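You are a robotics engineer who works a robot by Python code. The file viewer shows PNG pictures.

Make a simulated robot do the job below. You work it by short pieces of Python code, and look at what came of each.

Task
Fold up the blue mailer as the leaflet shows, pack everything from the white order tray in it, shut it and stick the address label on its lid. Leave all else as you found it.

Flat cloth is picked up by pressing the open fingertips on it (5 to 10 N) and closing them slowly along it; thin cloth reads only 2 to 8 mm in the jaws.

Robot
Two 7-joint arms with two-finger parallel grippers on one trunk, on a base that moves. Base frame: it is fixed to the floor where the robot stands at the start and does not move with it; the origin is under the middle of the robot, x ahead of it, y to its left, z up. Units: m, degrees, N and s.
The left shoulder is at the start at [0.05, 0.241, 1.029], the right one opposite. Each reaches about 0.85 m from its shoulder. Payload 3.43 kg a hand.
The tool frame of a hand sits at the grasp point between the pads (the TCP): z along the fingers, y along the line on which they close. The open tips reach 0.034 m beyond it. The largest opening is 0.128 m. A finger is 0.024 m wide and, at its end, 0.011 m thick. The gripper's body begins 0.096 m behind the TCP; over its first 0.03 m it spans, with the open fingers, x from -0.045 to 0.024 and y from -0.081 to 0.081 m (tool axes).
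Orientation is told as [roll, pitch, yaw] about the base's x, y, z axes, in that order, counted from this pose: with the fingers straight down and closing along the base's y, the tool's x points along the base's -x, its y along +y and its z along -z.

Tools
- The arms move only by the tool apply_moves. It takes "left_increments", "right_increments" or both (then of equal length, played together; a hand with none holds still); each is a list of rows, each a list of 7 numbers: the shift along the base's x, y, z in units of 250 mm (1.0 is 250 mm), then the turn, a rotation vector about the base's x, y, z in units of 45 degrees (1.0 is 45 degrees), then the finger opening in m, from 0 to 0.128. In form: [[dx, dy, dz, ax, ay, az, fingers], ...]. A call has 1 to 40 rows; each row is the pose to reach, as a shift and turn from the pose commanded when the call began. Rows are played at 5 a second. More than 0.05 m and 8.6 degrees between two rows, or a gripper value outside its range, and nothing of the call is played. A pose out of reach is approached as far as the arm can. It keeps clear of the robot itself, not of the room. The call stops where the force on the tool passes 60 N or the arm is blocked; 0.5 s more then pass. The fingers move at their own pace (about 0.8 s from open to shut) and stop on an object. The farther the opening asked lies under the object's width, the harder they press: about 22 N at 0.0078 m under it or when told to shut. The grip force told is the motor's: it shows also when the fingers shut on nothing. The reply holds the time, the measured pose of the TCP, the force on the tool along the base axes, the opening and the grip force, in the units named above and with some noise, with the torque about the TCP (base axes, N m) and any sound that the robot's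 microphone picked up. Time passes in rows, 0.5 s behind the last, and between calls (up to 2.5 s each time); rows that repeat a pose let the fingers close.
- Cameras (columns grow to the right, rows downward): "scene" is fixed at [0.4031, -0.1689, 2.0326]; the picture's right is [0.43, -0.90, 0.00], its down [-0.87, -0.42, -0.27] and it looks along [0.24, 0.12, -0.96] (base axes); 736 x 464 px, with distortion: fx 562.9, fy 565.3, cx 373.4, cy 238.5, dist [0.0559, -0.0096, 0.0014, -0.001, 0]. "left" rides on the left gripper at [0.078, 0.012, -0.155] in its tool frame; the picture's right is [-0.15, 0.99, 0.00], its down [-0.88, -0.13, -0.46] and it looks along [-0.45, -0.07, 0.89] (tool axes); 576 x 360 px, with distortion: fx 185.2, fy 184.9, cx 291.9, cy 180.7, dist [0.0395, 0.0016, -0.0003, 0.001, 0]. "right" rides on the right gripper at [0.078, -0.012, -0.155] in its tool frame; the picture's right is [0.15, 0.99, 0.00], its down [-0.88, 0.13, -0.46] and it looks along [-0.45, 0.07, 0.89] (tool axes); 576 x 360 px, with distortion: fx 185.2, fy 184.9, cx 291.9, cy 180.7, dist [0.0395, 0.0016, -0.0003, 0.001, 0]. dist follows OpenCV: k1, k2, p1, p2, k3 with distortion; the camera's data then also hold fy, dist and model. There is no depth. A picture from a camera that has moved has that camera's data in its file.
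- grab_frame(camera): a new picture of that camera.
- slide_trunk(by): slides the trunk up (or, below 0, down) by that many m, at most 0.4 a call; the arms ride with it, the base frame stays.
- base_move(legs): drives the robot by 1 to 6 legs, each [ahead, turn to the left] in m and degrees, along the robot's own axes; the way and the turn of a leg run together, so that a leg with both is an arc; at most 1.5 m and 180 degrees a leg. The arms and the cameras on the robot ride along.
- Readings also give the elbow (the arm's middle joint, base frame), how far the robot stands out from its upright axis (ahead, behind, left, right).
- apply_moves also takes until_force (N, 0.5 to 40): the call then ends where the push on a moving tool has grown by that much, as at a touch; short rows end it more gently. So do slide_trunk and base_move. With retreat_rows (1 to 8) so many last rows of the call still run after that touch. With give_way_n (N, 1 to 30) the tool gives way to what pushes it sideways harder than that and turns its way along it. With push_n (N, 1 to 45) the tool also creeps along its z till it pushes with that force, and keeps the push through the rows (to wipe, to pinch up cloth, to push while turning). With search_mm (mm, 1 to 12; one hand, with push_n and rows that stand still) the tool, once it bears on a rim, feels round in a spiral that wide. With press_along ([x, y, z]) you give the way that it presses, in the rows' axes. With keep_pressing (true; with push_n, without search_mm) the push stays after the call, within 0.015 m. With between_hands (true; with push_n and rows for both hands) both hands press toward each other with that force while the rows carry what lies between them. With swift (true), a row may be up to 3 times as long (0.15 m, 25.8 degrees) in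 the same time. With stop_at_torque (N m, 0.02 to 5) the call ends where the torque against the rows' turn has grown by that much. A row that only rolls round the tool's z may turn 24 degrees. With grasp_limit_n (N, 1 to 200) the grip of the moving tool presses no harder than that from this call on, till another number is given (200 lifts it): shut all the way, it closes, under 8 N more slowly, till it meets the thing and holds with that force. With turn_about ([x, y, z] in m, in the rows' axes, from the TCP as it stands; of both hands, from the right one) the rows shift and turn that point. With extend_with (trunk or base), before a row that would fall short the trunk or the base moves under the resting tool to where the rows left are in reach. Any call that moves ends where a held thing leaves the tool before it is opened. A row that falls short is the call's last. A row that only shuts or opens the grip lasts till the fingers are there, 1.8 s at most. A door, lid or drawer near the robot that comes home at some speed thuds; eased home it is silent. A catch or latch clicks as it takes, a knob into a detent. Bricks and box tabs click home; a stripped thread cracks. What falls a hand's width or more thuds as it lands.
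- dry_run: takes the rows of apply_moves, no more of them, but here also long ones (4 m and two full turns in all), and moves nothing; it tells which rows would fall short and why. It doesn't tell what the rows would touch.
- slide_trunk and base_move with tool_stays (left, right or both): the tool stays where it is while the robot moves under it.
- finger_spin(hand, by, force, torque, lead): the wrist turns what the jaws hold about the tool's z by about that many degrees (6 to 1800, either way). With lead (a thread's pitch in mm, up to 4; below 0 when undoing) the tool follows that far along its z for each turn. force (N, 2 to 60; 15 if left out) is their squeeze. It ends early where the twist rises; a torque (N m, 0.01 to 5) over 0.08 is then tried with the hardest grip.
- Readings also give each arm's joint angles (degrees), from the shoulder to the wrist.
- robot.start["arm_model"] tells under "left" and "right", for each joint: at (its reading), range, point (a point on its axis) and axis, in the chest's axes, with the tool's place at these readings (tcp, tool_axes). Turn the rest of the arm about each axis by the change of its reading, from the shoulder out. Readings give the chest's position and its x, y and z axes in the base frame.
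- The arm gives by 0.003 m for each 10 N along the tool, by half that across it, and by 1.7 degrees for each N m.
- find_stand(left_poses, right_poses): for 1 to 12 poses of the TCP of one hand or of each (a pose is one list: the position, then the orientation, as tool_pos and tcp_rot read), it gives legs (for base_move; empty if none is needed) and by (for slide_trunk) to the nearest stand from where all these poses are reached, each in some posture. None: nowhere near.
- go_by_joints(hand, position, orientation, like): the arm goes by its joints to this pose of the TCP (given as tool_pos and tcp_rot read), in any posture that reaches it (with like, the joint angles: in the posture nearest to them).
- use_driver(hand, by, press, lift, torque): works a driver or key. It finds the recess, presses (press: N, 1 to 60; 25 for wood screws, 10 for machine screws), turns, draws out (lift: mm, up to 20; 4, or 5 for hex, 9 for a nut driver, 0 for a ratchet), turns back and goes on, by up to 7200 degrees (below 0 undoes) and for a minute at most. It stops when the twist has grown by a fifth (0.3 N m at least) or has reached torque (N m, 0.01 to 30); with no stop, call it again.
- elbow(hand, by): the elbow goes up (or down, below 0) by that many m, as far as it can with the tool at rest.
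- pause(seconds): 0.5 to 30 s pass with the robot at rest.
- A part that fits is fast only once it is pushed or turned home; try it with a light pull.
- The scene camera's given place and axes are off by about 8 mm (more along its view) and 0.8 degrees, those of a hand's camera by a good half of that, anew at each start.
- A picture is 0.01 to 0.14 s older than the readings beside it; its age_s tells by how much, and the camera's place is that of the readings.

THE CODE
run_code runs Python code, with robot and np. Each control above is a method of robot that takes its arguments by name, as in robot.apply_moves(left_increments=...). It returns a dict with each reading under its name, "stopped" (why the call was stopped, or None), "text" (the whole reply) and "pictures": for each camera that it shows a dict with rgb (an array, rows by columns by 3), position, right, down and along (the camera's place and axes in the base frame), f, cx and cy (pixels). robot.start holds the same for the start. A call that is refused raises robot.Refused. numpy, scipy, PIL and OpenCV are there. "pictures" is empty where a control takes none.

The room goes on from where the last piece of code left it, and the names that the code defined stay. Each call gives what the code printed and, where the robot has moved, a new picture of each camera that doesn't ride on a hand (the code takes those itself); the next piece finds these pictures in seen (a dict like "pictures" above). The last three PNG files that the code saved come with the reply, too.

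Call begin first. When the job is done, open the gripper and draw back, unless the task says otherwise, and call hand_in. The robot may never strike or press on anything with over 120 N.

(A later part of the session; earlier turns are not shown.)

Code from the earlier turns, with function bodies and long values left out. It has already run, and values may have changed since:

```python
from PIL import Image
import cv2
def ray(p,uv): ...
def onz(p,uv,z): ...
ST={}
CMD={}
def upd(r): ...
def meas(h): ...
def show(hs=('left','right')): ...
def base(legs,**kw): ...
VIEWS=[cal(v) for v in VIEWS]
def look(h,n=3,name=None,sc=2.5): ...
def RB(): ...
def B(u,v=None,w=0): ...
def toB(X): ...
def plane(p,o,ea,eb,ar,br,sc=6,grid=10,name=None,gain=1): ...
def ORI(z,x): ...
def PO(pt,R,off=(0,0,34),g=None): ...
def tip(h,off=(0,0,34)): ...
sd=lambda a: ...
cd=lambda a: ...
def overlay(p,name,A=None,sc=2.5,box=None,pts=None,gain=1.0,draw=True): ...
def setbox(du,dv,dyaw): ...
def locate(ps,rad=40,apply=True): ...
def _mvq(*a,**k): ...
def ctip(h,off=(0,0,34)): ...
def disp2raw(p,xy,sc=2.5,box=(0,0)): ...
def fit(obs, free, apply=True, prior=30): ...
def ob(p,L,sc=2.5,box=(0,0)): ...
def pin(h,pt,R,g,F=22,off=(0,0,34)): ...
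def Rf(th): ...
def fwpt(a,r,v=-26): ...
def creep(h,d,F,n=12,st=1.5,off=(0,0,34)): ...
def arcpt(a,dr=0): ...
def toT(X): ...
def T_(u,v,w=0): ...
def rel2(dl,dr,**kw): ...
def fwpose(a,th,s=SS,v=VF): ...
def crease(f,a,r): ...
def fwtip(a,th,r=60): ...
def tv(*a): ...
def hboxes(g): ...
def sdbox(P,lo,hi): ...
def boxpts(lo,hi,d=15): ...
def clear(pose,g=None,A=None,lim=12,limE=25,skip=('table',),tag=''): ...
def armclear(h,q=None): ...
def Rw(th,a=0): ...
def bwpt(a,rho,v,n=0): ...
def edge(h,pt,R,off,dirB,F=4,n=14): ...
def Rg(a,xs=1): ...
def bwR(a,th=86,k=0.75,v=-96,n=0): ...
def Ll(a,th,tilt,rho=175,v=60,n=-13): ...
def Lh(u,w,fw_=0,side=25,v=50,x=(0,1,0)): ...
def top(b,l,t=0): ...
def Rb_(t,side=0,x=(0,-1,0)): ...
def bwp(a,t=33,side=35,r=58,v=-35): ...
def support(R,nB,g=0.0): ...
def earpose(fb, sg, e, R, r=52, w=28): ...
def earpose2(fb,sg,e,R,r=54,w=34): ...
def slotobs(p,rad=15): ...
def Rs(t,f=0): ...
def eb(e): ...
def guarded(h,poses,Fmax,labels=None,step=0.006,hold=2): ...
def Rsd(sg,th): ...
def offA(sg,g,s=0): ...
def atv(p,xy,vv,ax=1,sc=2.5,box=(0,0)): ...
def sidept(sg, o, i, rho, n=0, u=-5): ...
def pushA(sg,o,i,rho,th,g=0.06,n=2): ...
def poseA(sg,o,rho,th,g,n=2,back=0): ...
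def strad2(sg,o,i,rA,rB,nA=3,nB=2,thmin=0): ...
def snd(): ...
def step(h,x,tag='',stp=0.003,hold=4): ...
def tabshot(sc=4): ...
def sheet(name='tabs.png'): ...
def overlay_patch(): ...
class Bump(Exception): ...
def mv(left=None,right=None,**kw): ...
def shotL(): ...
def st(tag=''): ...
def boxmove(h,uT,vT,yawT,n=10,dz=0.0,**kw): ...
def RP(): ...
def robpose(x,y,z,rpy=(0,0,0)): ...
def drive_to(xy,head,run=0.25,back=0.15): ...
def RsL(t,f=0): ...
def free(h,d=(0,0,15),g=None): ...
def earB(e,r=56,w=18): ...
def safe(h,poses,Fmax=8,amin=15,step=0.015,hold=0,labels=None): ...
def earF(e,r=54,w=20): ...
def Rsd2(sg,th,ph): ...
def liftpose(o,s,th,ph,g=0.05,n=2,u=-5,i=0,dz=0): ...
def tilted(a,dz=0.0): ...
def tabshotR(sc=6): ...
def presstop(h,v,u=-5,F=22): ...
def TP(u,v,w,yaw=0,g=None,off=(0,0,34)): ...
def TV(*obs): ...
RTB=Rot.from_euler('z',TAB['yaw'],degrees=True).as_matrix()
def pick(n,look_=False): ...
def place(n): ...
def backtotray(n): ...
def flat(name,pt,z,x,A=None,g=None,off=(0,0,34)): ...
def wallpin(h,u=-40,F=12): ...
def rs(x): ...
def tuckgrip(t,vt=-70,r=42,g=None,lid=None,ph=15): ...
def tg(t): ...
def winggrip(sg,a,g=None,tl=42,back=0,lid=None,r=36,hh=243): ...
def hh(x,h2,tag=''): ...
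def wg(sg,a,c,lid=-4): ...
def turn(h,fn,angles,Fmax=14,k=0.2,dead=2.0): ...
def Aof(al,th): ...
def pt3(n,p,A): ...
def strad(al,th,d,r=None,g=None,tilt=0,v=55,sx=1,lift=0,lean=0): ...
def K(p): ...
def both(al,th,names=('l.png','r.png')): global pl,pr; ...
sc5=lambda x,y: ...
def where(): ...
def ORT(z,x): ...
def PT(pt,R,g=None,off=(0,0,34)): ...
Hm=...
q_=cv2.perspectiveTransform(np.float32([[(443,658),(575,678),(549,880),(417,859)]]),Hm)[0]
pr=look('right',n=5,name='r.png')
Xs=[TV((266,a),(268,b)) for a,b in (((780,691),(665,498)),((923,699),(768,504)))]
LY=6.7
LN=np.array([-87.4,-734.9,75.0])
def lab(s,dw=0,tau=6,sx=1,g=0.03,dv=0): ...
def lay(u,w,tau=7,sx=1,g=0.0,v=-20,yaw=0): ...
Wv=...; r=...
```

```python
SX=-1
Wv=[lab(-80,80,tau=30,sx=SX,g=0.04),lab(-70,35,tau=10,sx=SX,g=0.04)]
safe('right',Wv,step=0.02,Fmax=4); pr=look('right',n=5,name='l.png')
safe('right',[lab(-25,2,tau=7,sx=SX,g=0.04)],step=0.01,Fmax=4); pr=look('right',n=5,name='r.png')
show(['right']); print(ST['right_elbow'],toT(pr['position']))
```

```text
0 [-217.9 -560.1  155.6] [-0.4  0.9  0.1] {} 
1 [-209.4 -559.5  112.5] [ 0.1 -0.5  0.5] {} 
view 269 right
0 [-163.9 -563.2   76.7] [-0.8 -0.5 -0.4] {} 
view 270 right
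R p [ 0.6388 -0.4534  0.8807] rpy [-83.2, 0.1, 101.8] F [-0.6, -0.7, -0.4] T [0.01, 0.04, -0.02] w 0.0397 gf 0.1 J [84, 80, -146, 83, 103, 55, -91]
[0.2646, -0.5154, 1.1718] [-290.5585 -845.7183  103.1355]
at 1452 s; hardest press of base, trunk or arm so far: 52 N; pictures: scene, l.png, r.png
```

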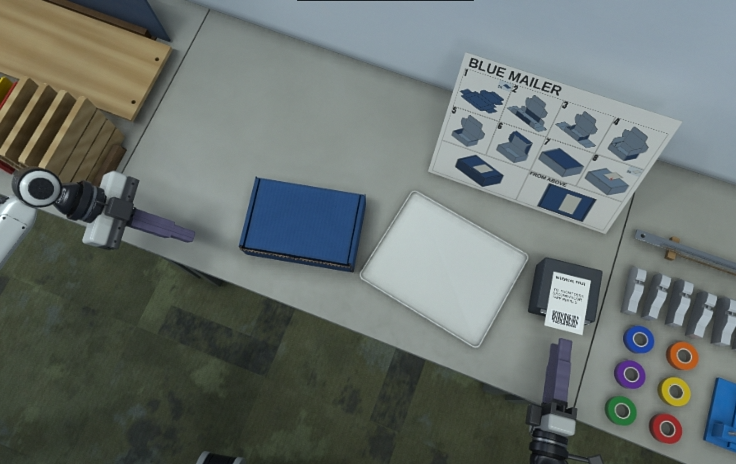

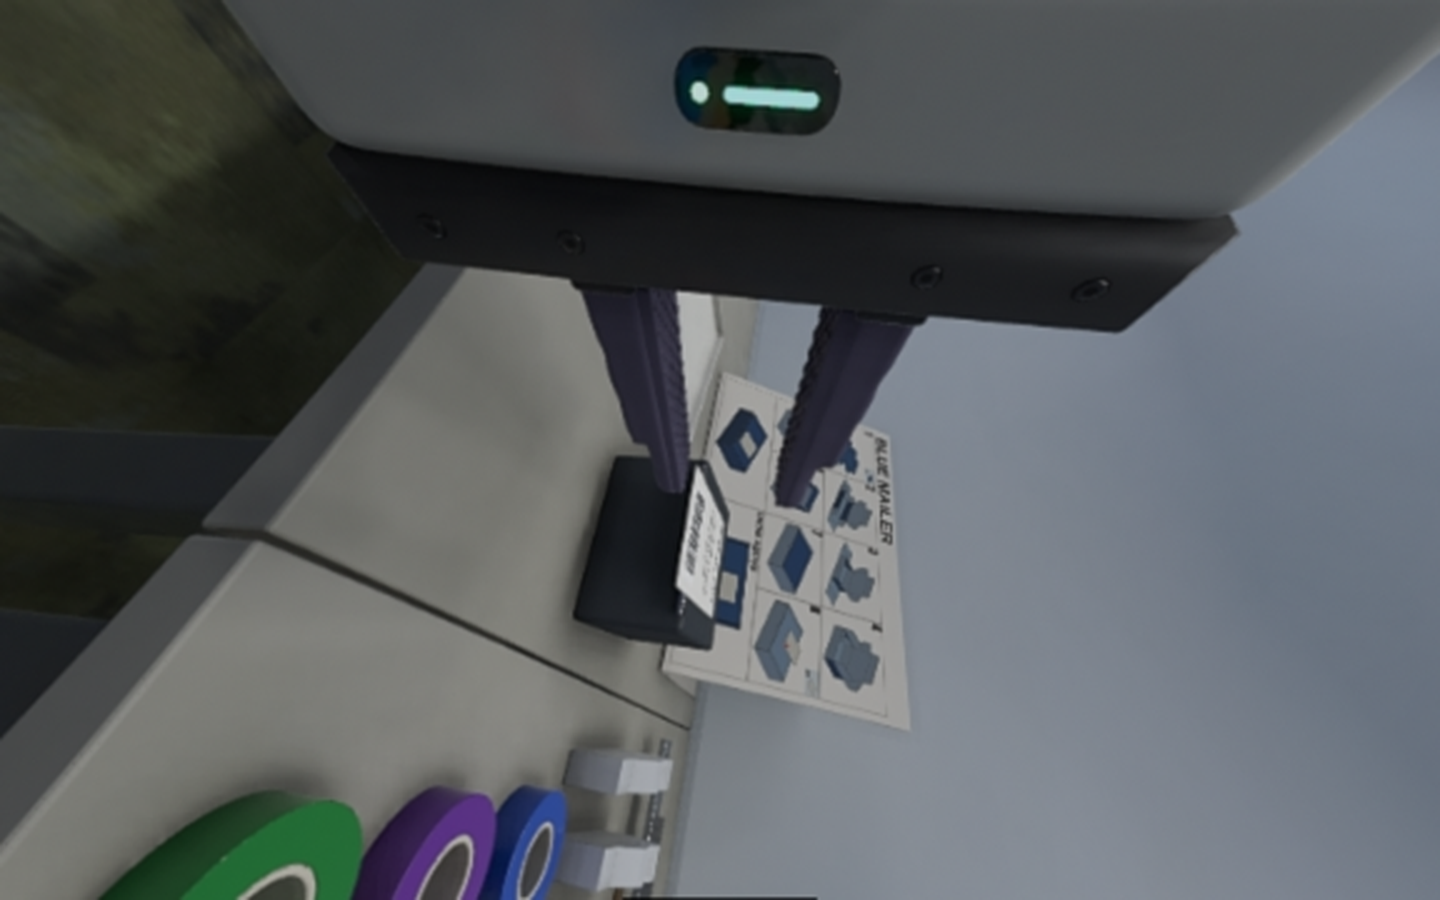

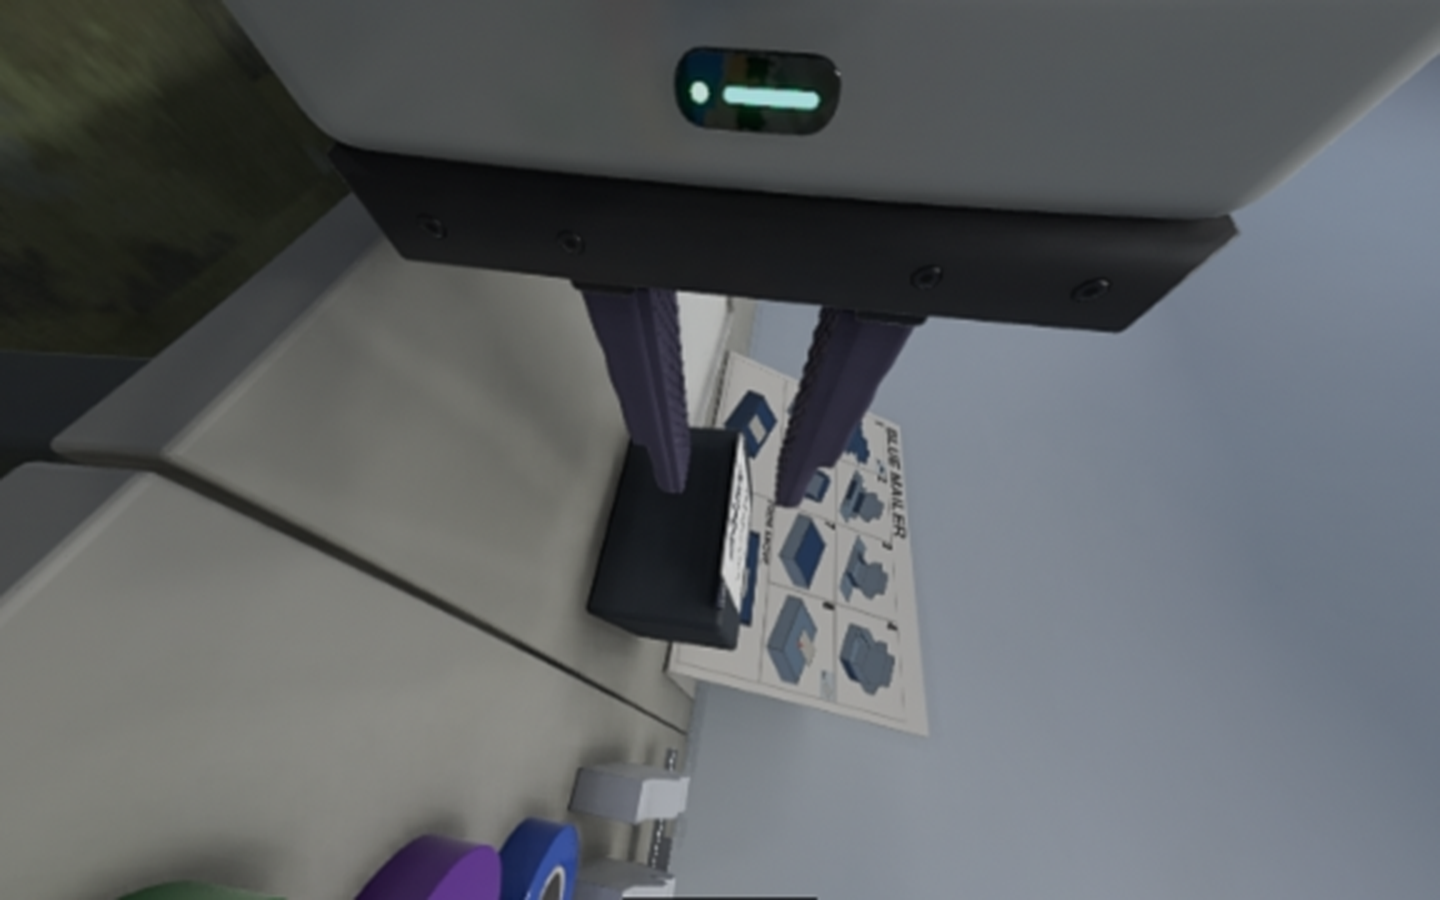

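```python
for nm_,obs_ in (('NL',((268,(647,635)),(269,(696,466)),(270,(740,434)))),('NR',((268,(790,643)),(269,(676,583)),(270,(721,571)))),('FL',((266,(780,691)),(268,(665,498)),(269,(725,516)))),('FR',((266,(923,699)),(268,(768,504)),(269,(712,618)))),('barR',((268,(804,608)),(269,(679,612)),(270,(718,606)))),('botR',((268,(797,667)),(269,(574,617)),(270,(587,609))))):
    X_,e_=TV(*obs_); t_=toT(X_); e=np.array([cd(LY),sd(LY),0]); n=np.array([-sd(LY),cd(LY),0]); print(nm_,t_.round(1),round(e_,1),'s,dv',((t_-LN)@e).round(1),((t_-LN)@n).round(1))
print(toT(B(*tip('right'))).round(1))
eu=RTB@np.array([cd(LY),sd(LY),0]); ev=RTB@np.array([-sd(LY),cd(LY),0])
plane(VIEWS[268],T_(*LN),-ev,-eu,(-70,70),(-130,30),sc=6,grid=10,name='l.png',gain=1.4)
im=Image.fromarray(VIEWS[270]['rgb']).rotate(180).crop((230,150,340,270)).rotate(90,expand=True); im=im.resize((im.width*9,im.height*9),Image.LANCZOS); Image.fromarray(np.clip(np.array(im)*1.8,0,255).astype(np.uint8)).save('r.png')
```

```text
NL [ -91.  -697.7   75.1] 1.6 s,dv 0.7 37.3
NR [ -83.8 -772.4   75.4] 0.9 s,dv -0.8 -37.6
FL [  20.1 -681.3   77.2] 4.0 s,dv 113.0 40.7
FR [  31.6 -759.3   75.7] 0.4 s,dv 115.3 -38.1
barR [ -57.9 -781.3   73.2] 0.9 s,dv 23.9 -49.5
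botR [ -49.  -789.2    3.7] 0.9 s,dv 31.8 -58.5
[-112.5 -737.4   76.7]
at 1452 s; hardest press of base, trunk or arm so far: 52 N; pictures: l.png, r.png
```

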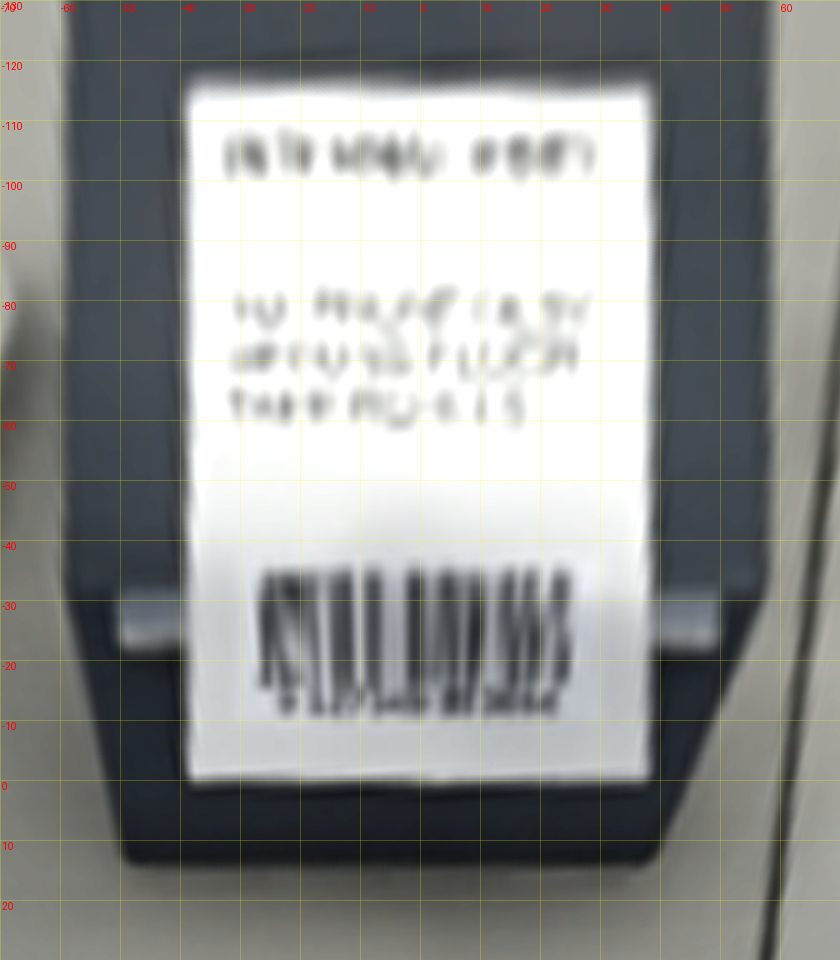

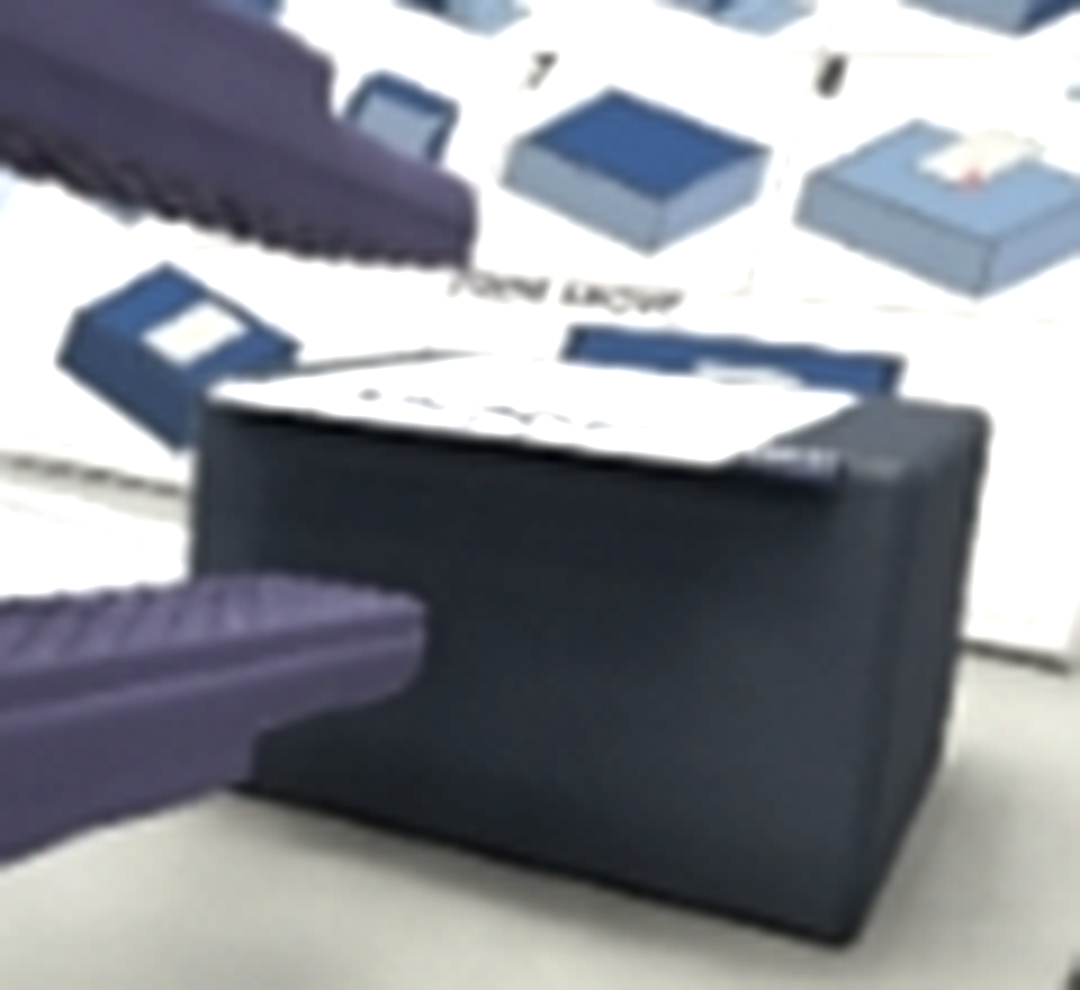

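```python
TAU=5
x=lab(17,0.7,tau=TAU,sx=SX,g=0.024); print(clear(x,tag='grip'))
step('right',lab(-10,0.7,tau=TAU,sx=SX,g=0.024),'pre',stp=0.005,hold=3); print(toT(B(*tip('right'))).round(1))
step('right',x,'in',stp=0.004,hold=3)
ts=[]
for i in range(3): upd(robot.pause(seconds=0.5)); ts.append(toT(B(*tip('right'))))
t_=np.mean(ts,0); print(t_.round(1),((t_-LN)@e).round(1),((t_-LN)@n).round(1))
step('right',(x[0],x[1],0.010),'narrow',hold=3)
pr=look('right',n=4)
def zoomR(p,name,box=(220,130,350,280),k=8,gain=1.5):
    im=Image.fromarray(p['rgb']).rotate(180).crop(box).rotate(90,expand=True); im=im.resize((im.width*k,im.height*k),Image.LANCZOS); Image.fromarray(np.clip(np.array(im)*gain,0,255).astype(np.uint8)).save(name)
zoomR(pr,'r.png')
```

```text
grip {'f+/printer': 0, 'f-/printer': 8}
{'f+/printer': 0, 'f-/printer': 8}
pre [-148.2 -564.6   75.7] [-0.2 -0.1  0. ] [0.01, 0.0, -0.03] 0.0234 0.0 []
[ -96.9 -735.7   75.7]
in [-121.5 -568.8   75.1] [ 0.3 -0.1  0.1] [0.0, 0.0, 0.02] 0.0234 0.0 []
[ -70.  -734.6   75.2] 17.3 -1.7
narrow [-121.7 -568.9   75.2] [ 0.  -0.4  0. ] [-0.02, -0.05, -0.02] 0.0096 0.1 []
view 271 right
at 1459 s; hardest press of base, trunk or arm so far: 52 N; pictures: scene, r.png
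```

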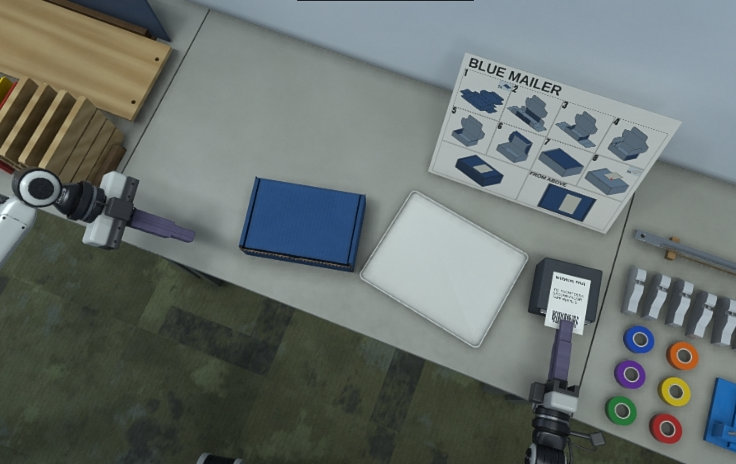

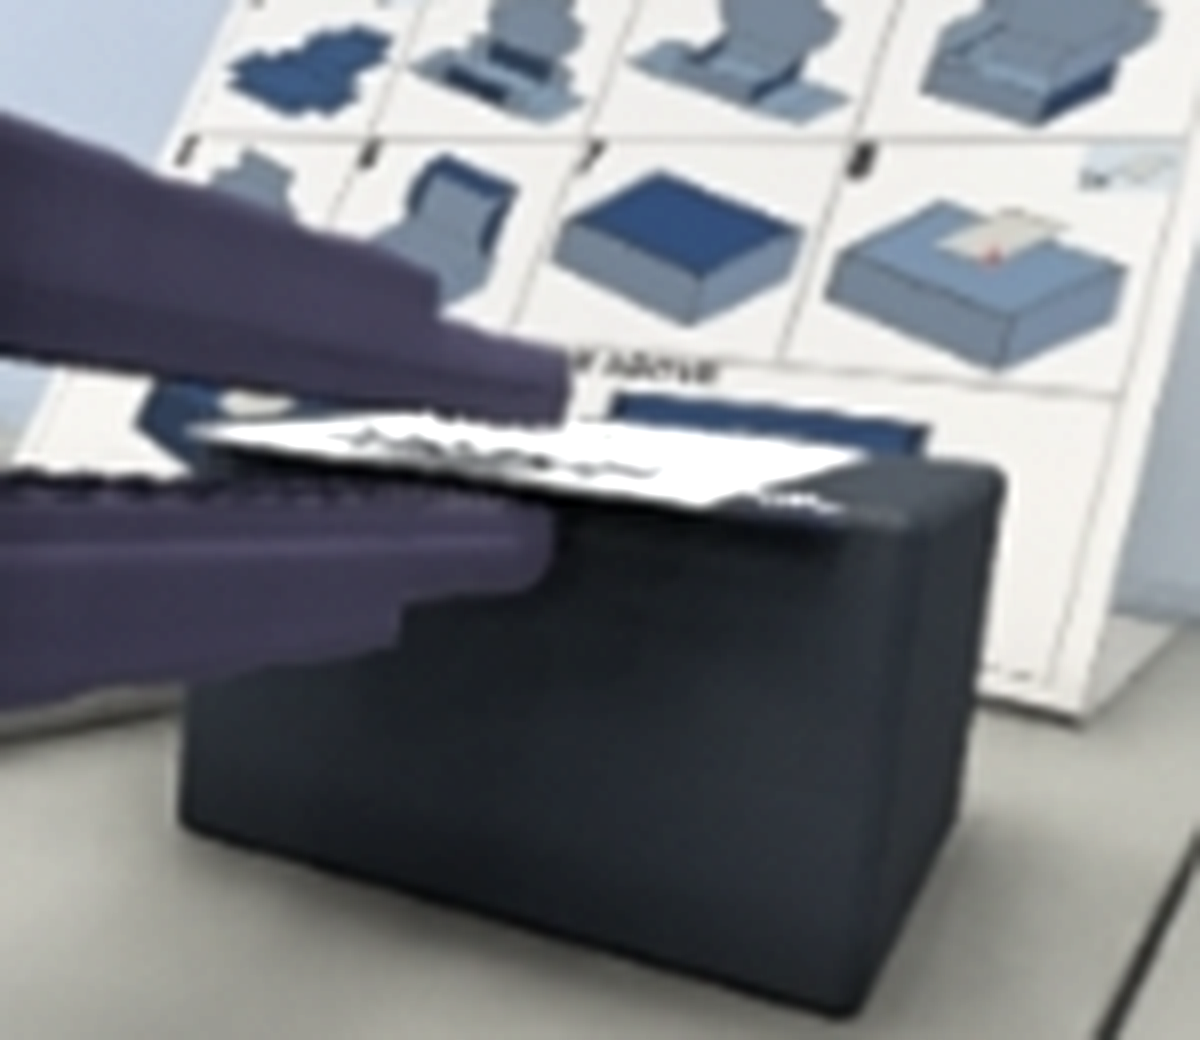

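```python
step('right',(x[0],x[1],0.004),'narrow',hold=3)
step('right',(x[0],x[1],0.0),'shut',hold=5)
GRIP0=meas('right')
for dw in (3,6,10):
    f=step('right',lab(17-0.2*dw,0.7+dw,tau=TAU,sx=SX,g=0.0),'up %d'%dw,stp=0.002,hold=3)
    if np.linalg.norm(f)>5: print('GUARD'); break
pr=look('right',n=4); zoomR(pr,'r.png',gain=1.2)
```

```text
narrow [-121.7 -568.9   75.2] [ 0.1 -0.   0. ] [0.01, 0.02, 0.02] 0.0033 0.1 []
shut [-121.4 -567.7   78.6] [-0.1  0.   2. ] [0.06, -0.3, -0.02] 0.0 21.3 []
up 3 [-122.8 -567.2   79.8] [ 0.4 -0.1  2.4] [0.04, -0.3, 0.01] 0.0 21.8 []
up 6 [-121.8 -566.8   82.8] [0.  0.2 1.1] [0.02, -0.17, 0.02] 0.0 20.4 []
up 10 [-123.2 -569.2   85.2] [ 0.  -0.2  0.3] [-0.01, 0.01, -0.04] 0.0 20.9 []
view 272 right
at 1466 s; hardest press of base, trunk or arm so far: 52 N; pictures: scene, r.png
```

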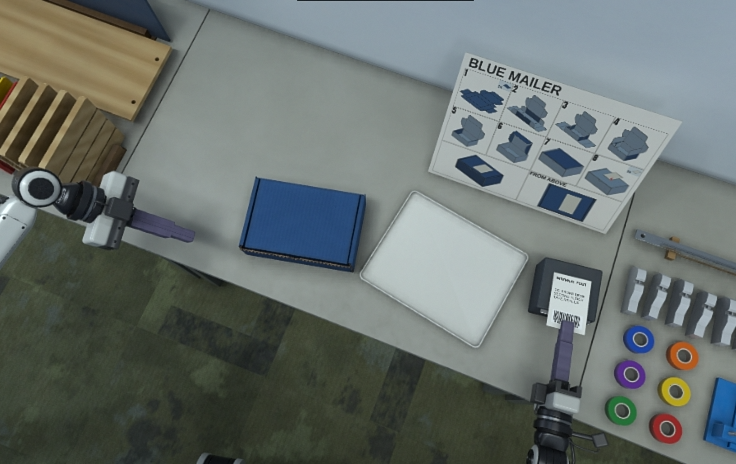

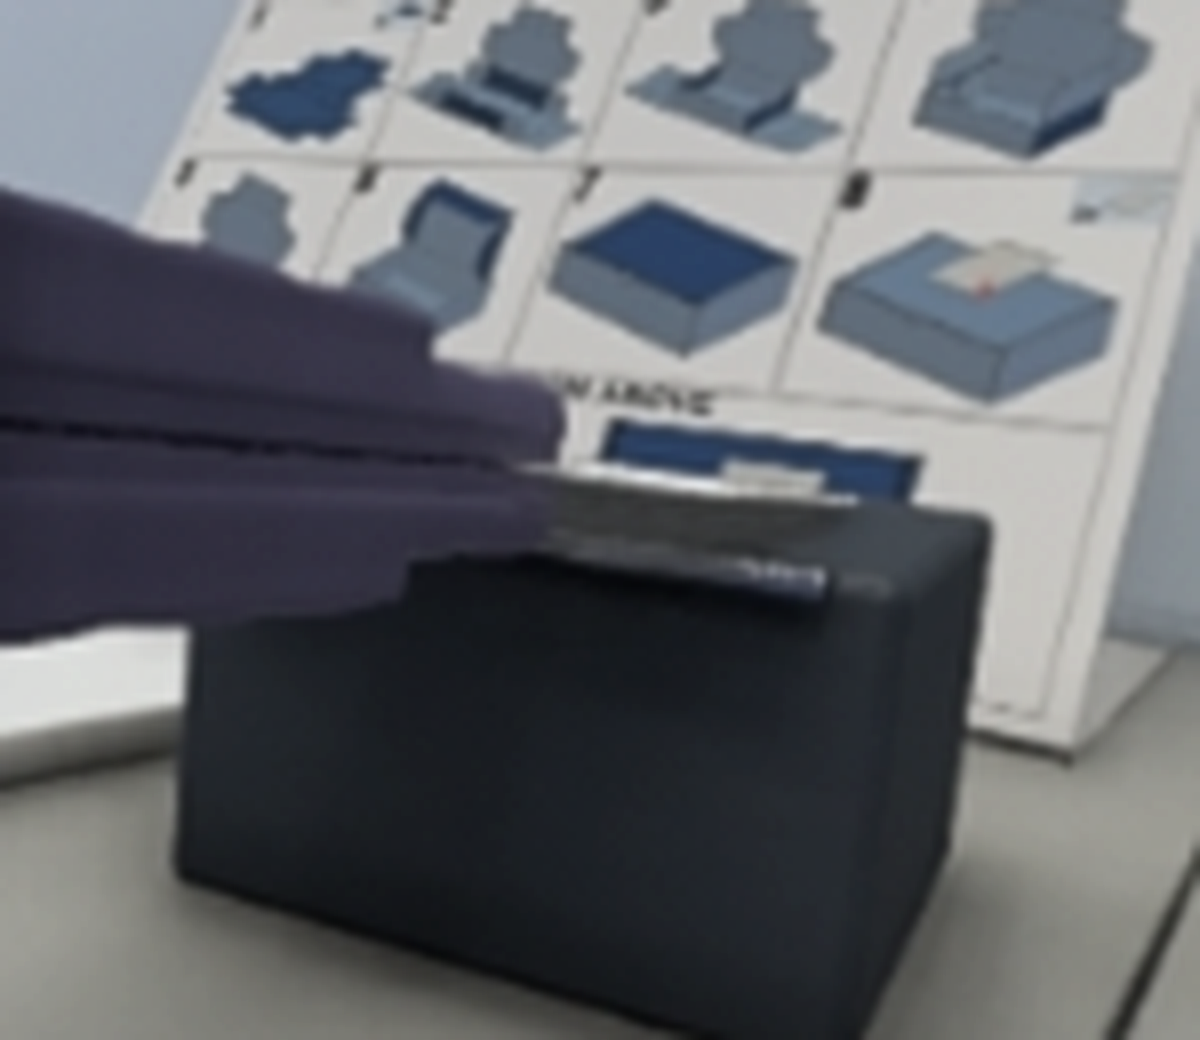

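```python
for dw in (16,30,70):
    f=step('right',lab(15-0.1*dw,0.7+dw,tau=TAU,sx=SX,g=0.0),'up %d'%dw,stp=0.006,hold=2)
    if np.linalg.norm(f)>4: print('GUARD'); break
pr=look('right',n=4); zoomR(pr,'r.png',gain=1.2)
ps=look('scene'); im=Image.fromarray(ps['rgb']).crop((510,230,640,370)); im.resize((im.width*7,im.height*7),Image.LANCZOS).save('s.png')
```

```text
up 16 [-123.7 -569.    91.6] [-0.   0.5 -0.1] [0.05, 0.0, 0.02] 0.0 21.1 []
up 30 [-128.  -568.2  105. ] [ 0.2 -0.1  0.2] [0.0, -0.04, 0.0] 0.0 20.9 []
up 70 [-128.9 -567.5  145.4] [ 0.4  0.1 -0.2] [0.01, 0.01, 0.02] 0.0 20.7 []
view 273 right
view 274 scene
at 1470 s; hardest press of base, trunk or arm so far: 52 N; pictures: scene, r.png, s.png
```

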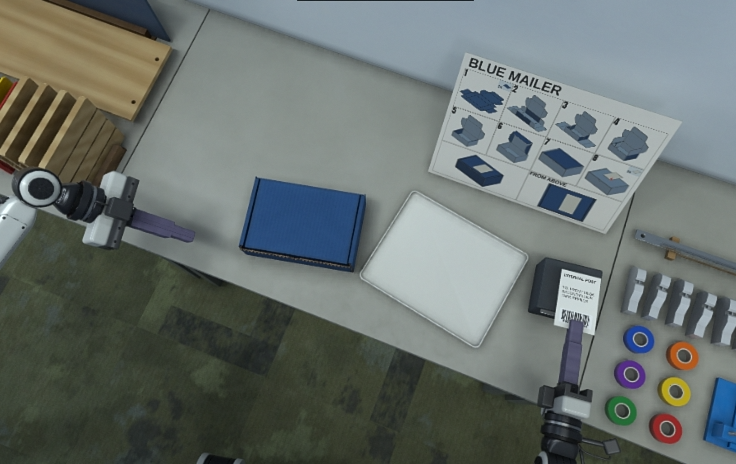

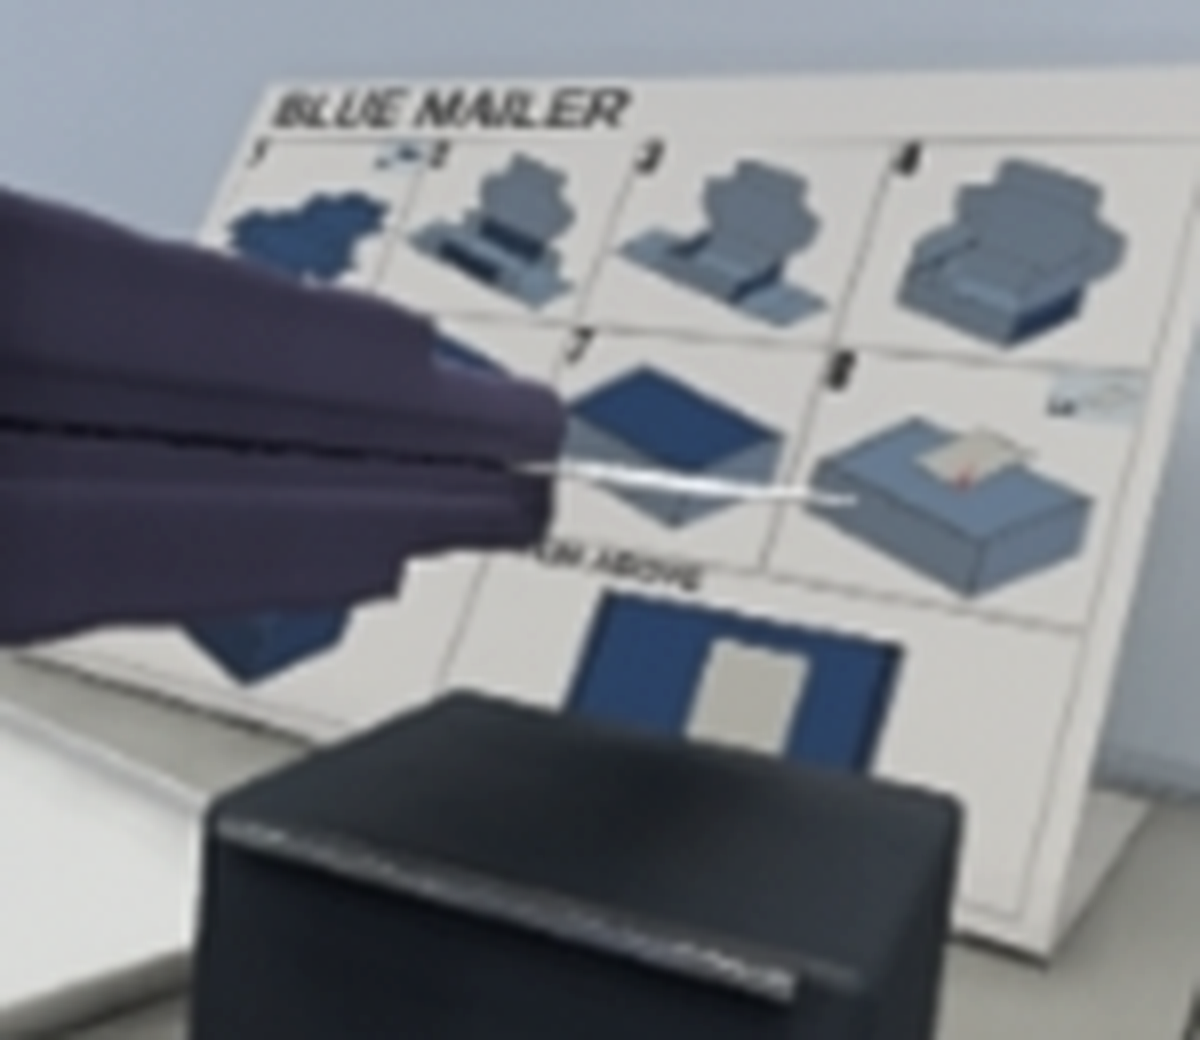

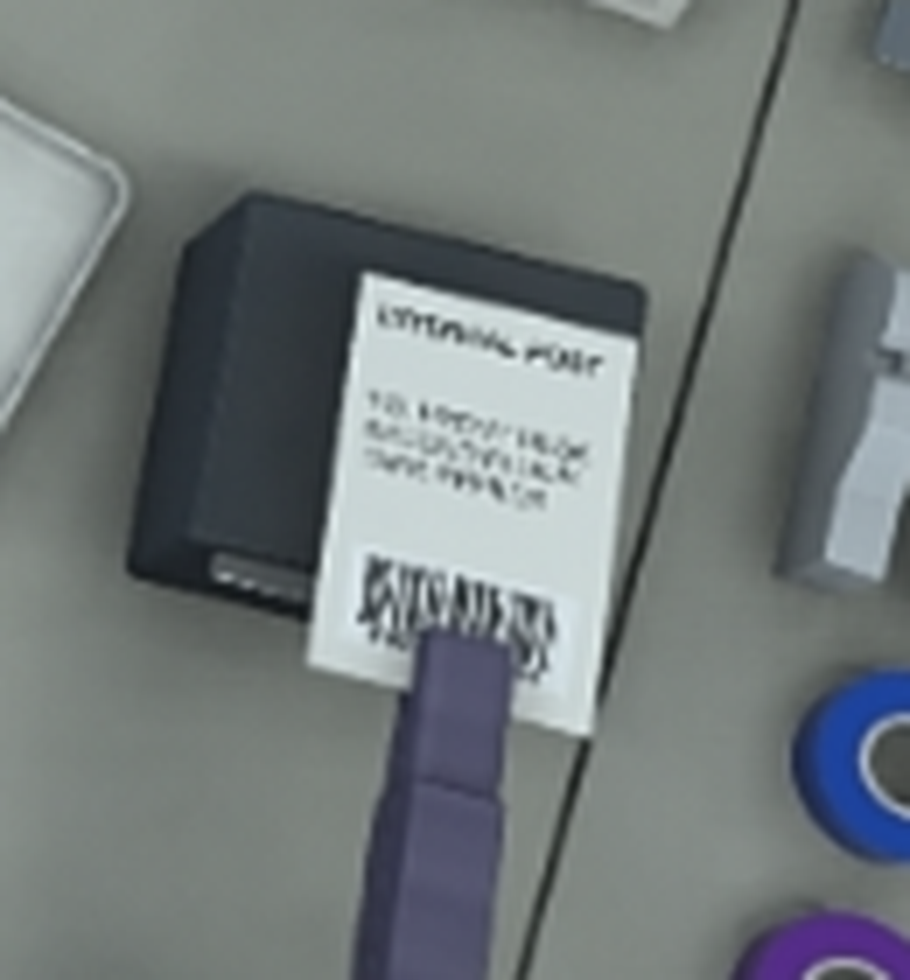

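```python
overlay(ps,'l.png',sc=6,box=(225,160,385,290),draw=True,gain=1.5)
TAU=8.5
Wv=[lay(-110,150,tau=TAU,sx=SX,v=-300,yaw=-2),lay(-60,140,tau=TAU,sx=SX,v=-21.7),lay(-39.5,115,tau=TAU,sx=SX,v=-21.7)]
r=mv(right=Wv,dry=True); assert 'every row' in r['text']
for i,x in enumerate(Wv): clear(x,tag=str(i)); print(hh(x,'left'))
ok=safe('right',Wv,step=0.015,Fmax=4)
ps=look('scene'); im=Image.fromarray(ps['rgb']).crop((225,160,385,290)); im.resize((im.width*6,im.height*6),Image.LANCZOS).save('s.png')
pr=look('right'); overlay(pr,'r.png',sc=2.5); show(); print(ST['right_elbow'])
```

```text
dry 21 every row is in reach
0 {}
(447, 'body/f-')
1 {}
(172, 'body/f-')
2 {}
(163, 'body/f-')
0 [-109.3 -299.5  150.9] [0.5 0.1 1. ] {} 
1 [-58.4 -21.4 140.6] [-0.8  0.6  0.2] {} 
2 [-39.  -22.6 115.4] [-0.2 -1.2 -0.2] {} 
view 275 scene
view 276 right
L p [0.5151 0.3148 0.9972] rpy [0.7, -44.9, -74.5] F [-0.3, 0.2, 0.2] T [0.01, -0.01, 0.0] w 0.0002 gf 16.9 J [81, 40, -79, 60, 125, -77, -76]
R p [0.6071 0.0981 0.9205] rpy [-81.4, -0.2, 106.0] F [0.1, -1.2, -0.2] T [0.03, 0.01, -0.01] w 0.0 gf 20.8 J [68, 18, -108, 92, 161, 80, -159]
[0.4034, -0.2369, 1.0766]
at 1479 s; hardest press of base, trunk or arm so far: 52 N; pictures: scene, l.png, s.png, r.png
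```

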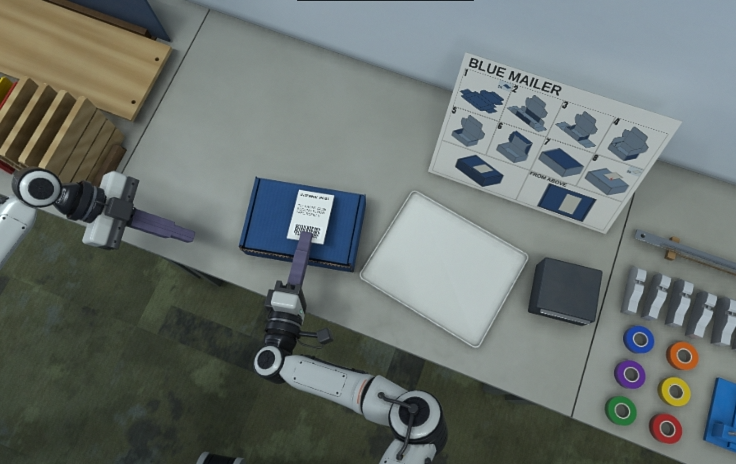

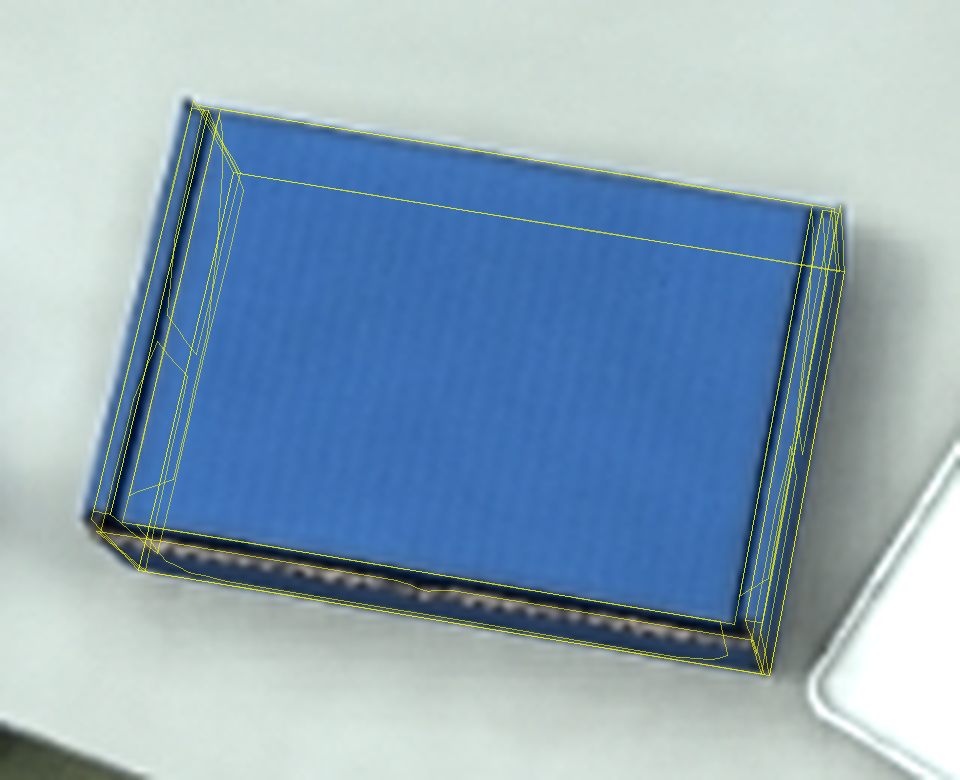

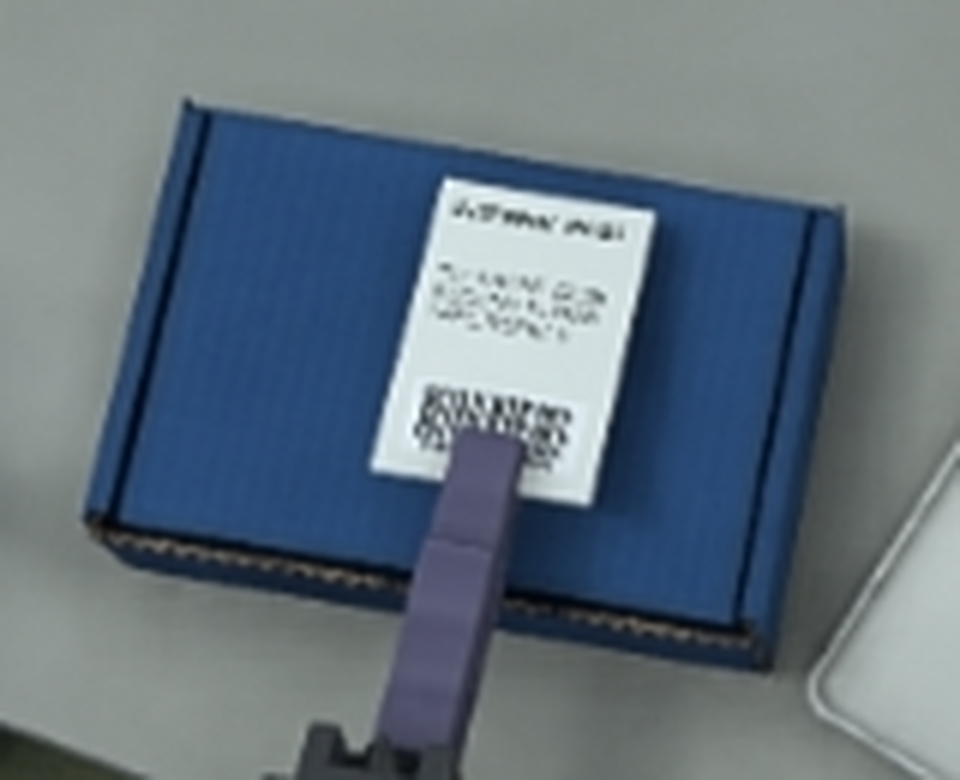

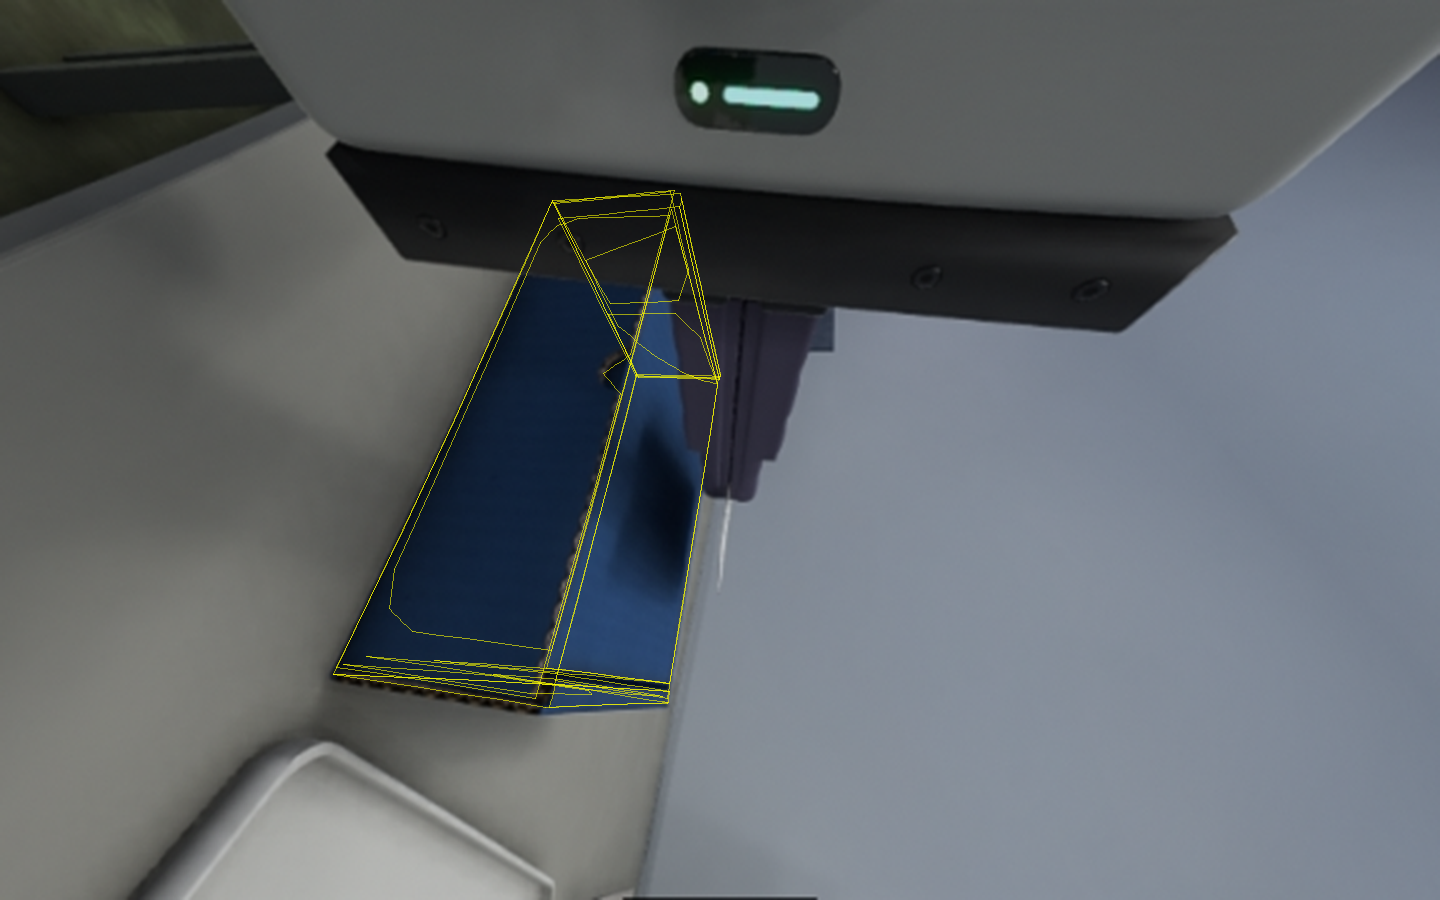

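```python
sc6=lambda x,y:np.array([225+x/6-0.5+1/12,160+y/6-0.5+1/12])
def onpl(p,px,o,nrm):
    d=ray(p,px)[0]; c=p['position']; return c+d*((o-c)@nrm)/(d@nrm)
p_,R_=meas('right'); p_,R_=CMD['right'][0],CMD['right'][1]
LQ=np.array([toB(onpl(ps,sc6(*xy),p_,R_[:,1])) for xy in ((445,179),(656,211),(590,505),(370,469))]); print(LQ.round(1),LQ.mean(0).round(1))
DQ=np.array([toB(onz(ps,sc6(*xy),z_)) for xy,z_ in (((212,112),0.875),((806,210),0.875),((735,623),0.872),((122,520),0.872))]); print(DQ.round(1),DQ.mean(0).round(1))
ang=lambda Q: np.degrees(np.arctan2(*(Q[0]+Q[1]-Q[2]-Q[3])[[1,0]])); ang2=lambda Q: np.degrees(np.arctan2(-(Q[0]+Q[3]-Q[1]-Q[2])[0],(Q[0]+Q[3]-Q[1]-Q[2])[1]))
print(ang(LQ),ang2(LQ),ang(DQ),ang2(DQ))
def pinL(u,v,w,lean=48,az=-40,g=0.0):
    hd_=np.array([cd(az),sd(az),0]); R=ORI(hd_*sd(lean)+[0,0,-cd(lean)],[0,0,-1])
    # contact corner: lowest edge (x=+12), the end nearer the robot
    yy=-11 if (R[:,1]@RB()[:,0])>0 else 11
    return PO([u,v,w],R,off=(12,yy,34),g=g)
Lw=[pinL(-40,110,190),pinL(40,20,150),pinL(51,-20,110),pinL(51,-20,75)]
r=mv(left=Lw,dry=True)
for i,x in enumerate(Lw): clear(x,tag=str(i)); print(hh(x,'right'))
r=mv(right=[lay(-39.5,88,tau=TAU,sx=SX,v=-21.7),lay(-75,93,tau=TAU,sx=SX,v=-21.7),lay(-110,130,tau=TAU,sx=SX,v=-21.7)],dry=True)
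```

```text
[[ 56.7  17.9 100.6]
 [ 57.6 -58.3 100.5]
 [-56.1 -58.5 117.5]
 [-56.2  18.1 117.5]] [  0.5 -20.2 109. ]
[[  76.6  112.3   75. ]
 [  75.9 -108.2   75. ]
 [ -78.2 -110.5   72. ]
 [ -78.   110.1   72. ]] [-0.9  0.9 73.5]
0.02123164627896729 0.39228621526151575 0.8261689129898961 -0.11993058311989556
dry 17 every row is in reach
0 {}
(126, 'body/body')
1 {}
(77, 'body/body')
2 {}
(46, 'body/F-')
3 {'f+/bw': 12, 'f+/lid': 1, 'f-/lid': 2}
(20, 'body/F-')
dry 5 every row is in reach
at 1479 s; hardest press of base, trunk or arm so far: 52 N; pictures: scene
```

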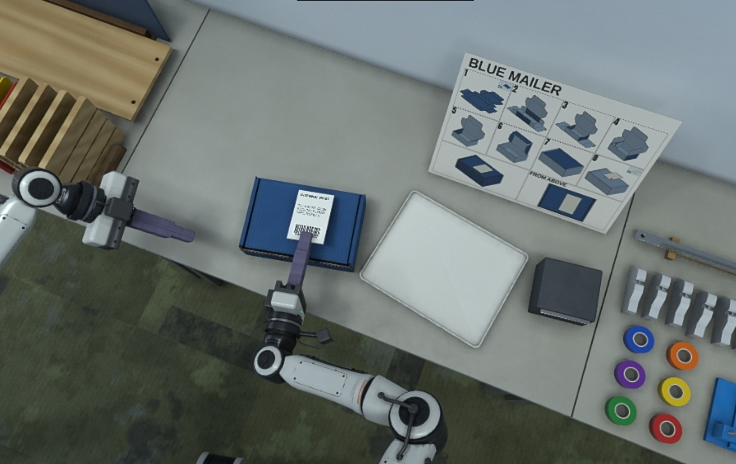

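```python
PK=dict(lean=46,az=-47)
Lw=[pinL(-40,110,190,**PK),pinL(40,20,150,**PK),pinL(51,-20,110,**PK),pinL(51,-20,75,**PK)]
r=mv(left=Lw,dry=True); assert 'every row' in r['text']
U0,V0=-40.0,-21.0
step('right',lay(U0,97,tau=TAU,sx=SX,v=V0),'w97',stp=0.004,hold=2)
safe('left',Lw[:2],step=0.02,Fmax=4)
def tq(h='right'): return np.array(ST[h+'_wrist_torque'])@RB()
for w_ in (93,91.5,90.5,89.5,88.5,87.5,86.5):
    f=step('right',lay(U0,w_,tau=TAU,sx=SX,v=V0),'w%.1f'%w_,stp=0.002,hold=4); print('   tq',tq().round(2))
    if tq()[1]<-0.07 or np.linalg.norm(f)>3: print('touch'); break
pl=look('left',name='l.png'); pr=look('right'); zoomR(pr,'r.png',box=(220,130,350,300),k=7,gain=1.4)
```

```text
dry 16 every row is in reach
w97 [-39.2 -21.3  95.5] [0.2 0.4 0.1] [0.03, 0.0, 0.0] 0.0 20.7 []
0 [-28.1 110.5 198.3] [-0.3 -0.1 -0.3] {} 
1 [ 55.2  20.  157.7] [ 0.2  0.8 -0.1] {} 
w93.0 [-39.4 -20.1  92.8] [0.1 0.2 0. ] [0.02, 0.0, 0.01] 0.0 20.3 []
   tq [ 0.02 -0.01  0.01]
w91.5 [-39.9 -21.4  91. ] [-0.2  0.1  0. ] [0.0, -0.01, 0.0] 0.0 21.1 []
   tq [-0.   -0.01  0.  ]
w90.5 [-39.8 -21.5  91.1] [0.1 0.3 0.3] [0.01, -0.03, 0.0] 0.0 20.7 []
   tq [ 0.   -0.03  0.  ]
w89.5 [-39.  -22.3  89.8] [ 0.1 -0.2  0.2] [-0.01, -0.03, -0.03] 0.0 20.5 []
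   tq [-0.02 -0.03 -0.03]
w88.5 [-38.7 -21.1  90.6] [-0.2 -0.2  0.6] [0.02, -0.08, 0.04] 0.0 21.3 []
   tq [-0.   -0.08  0.04]
touch
view 277 left
view 278 right
at 1490 s; hardest press of base, trunk or arm so far: 52 N; pictures: scene, l.png, r.png
```

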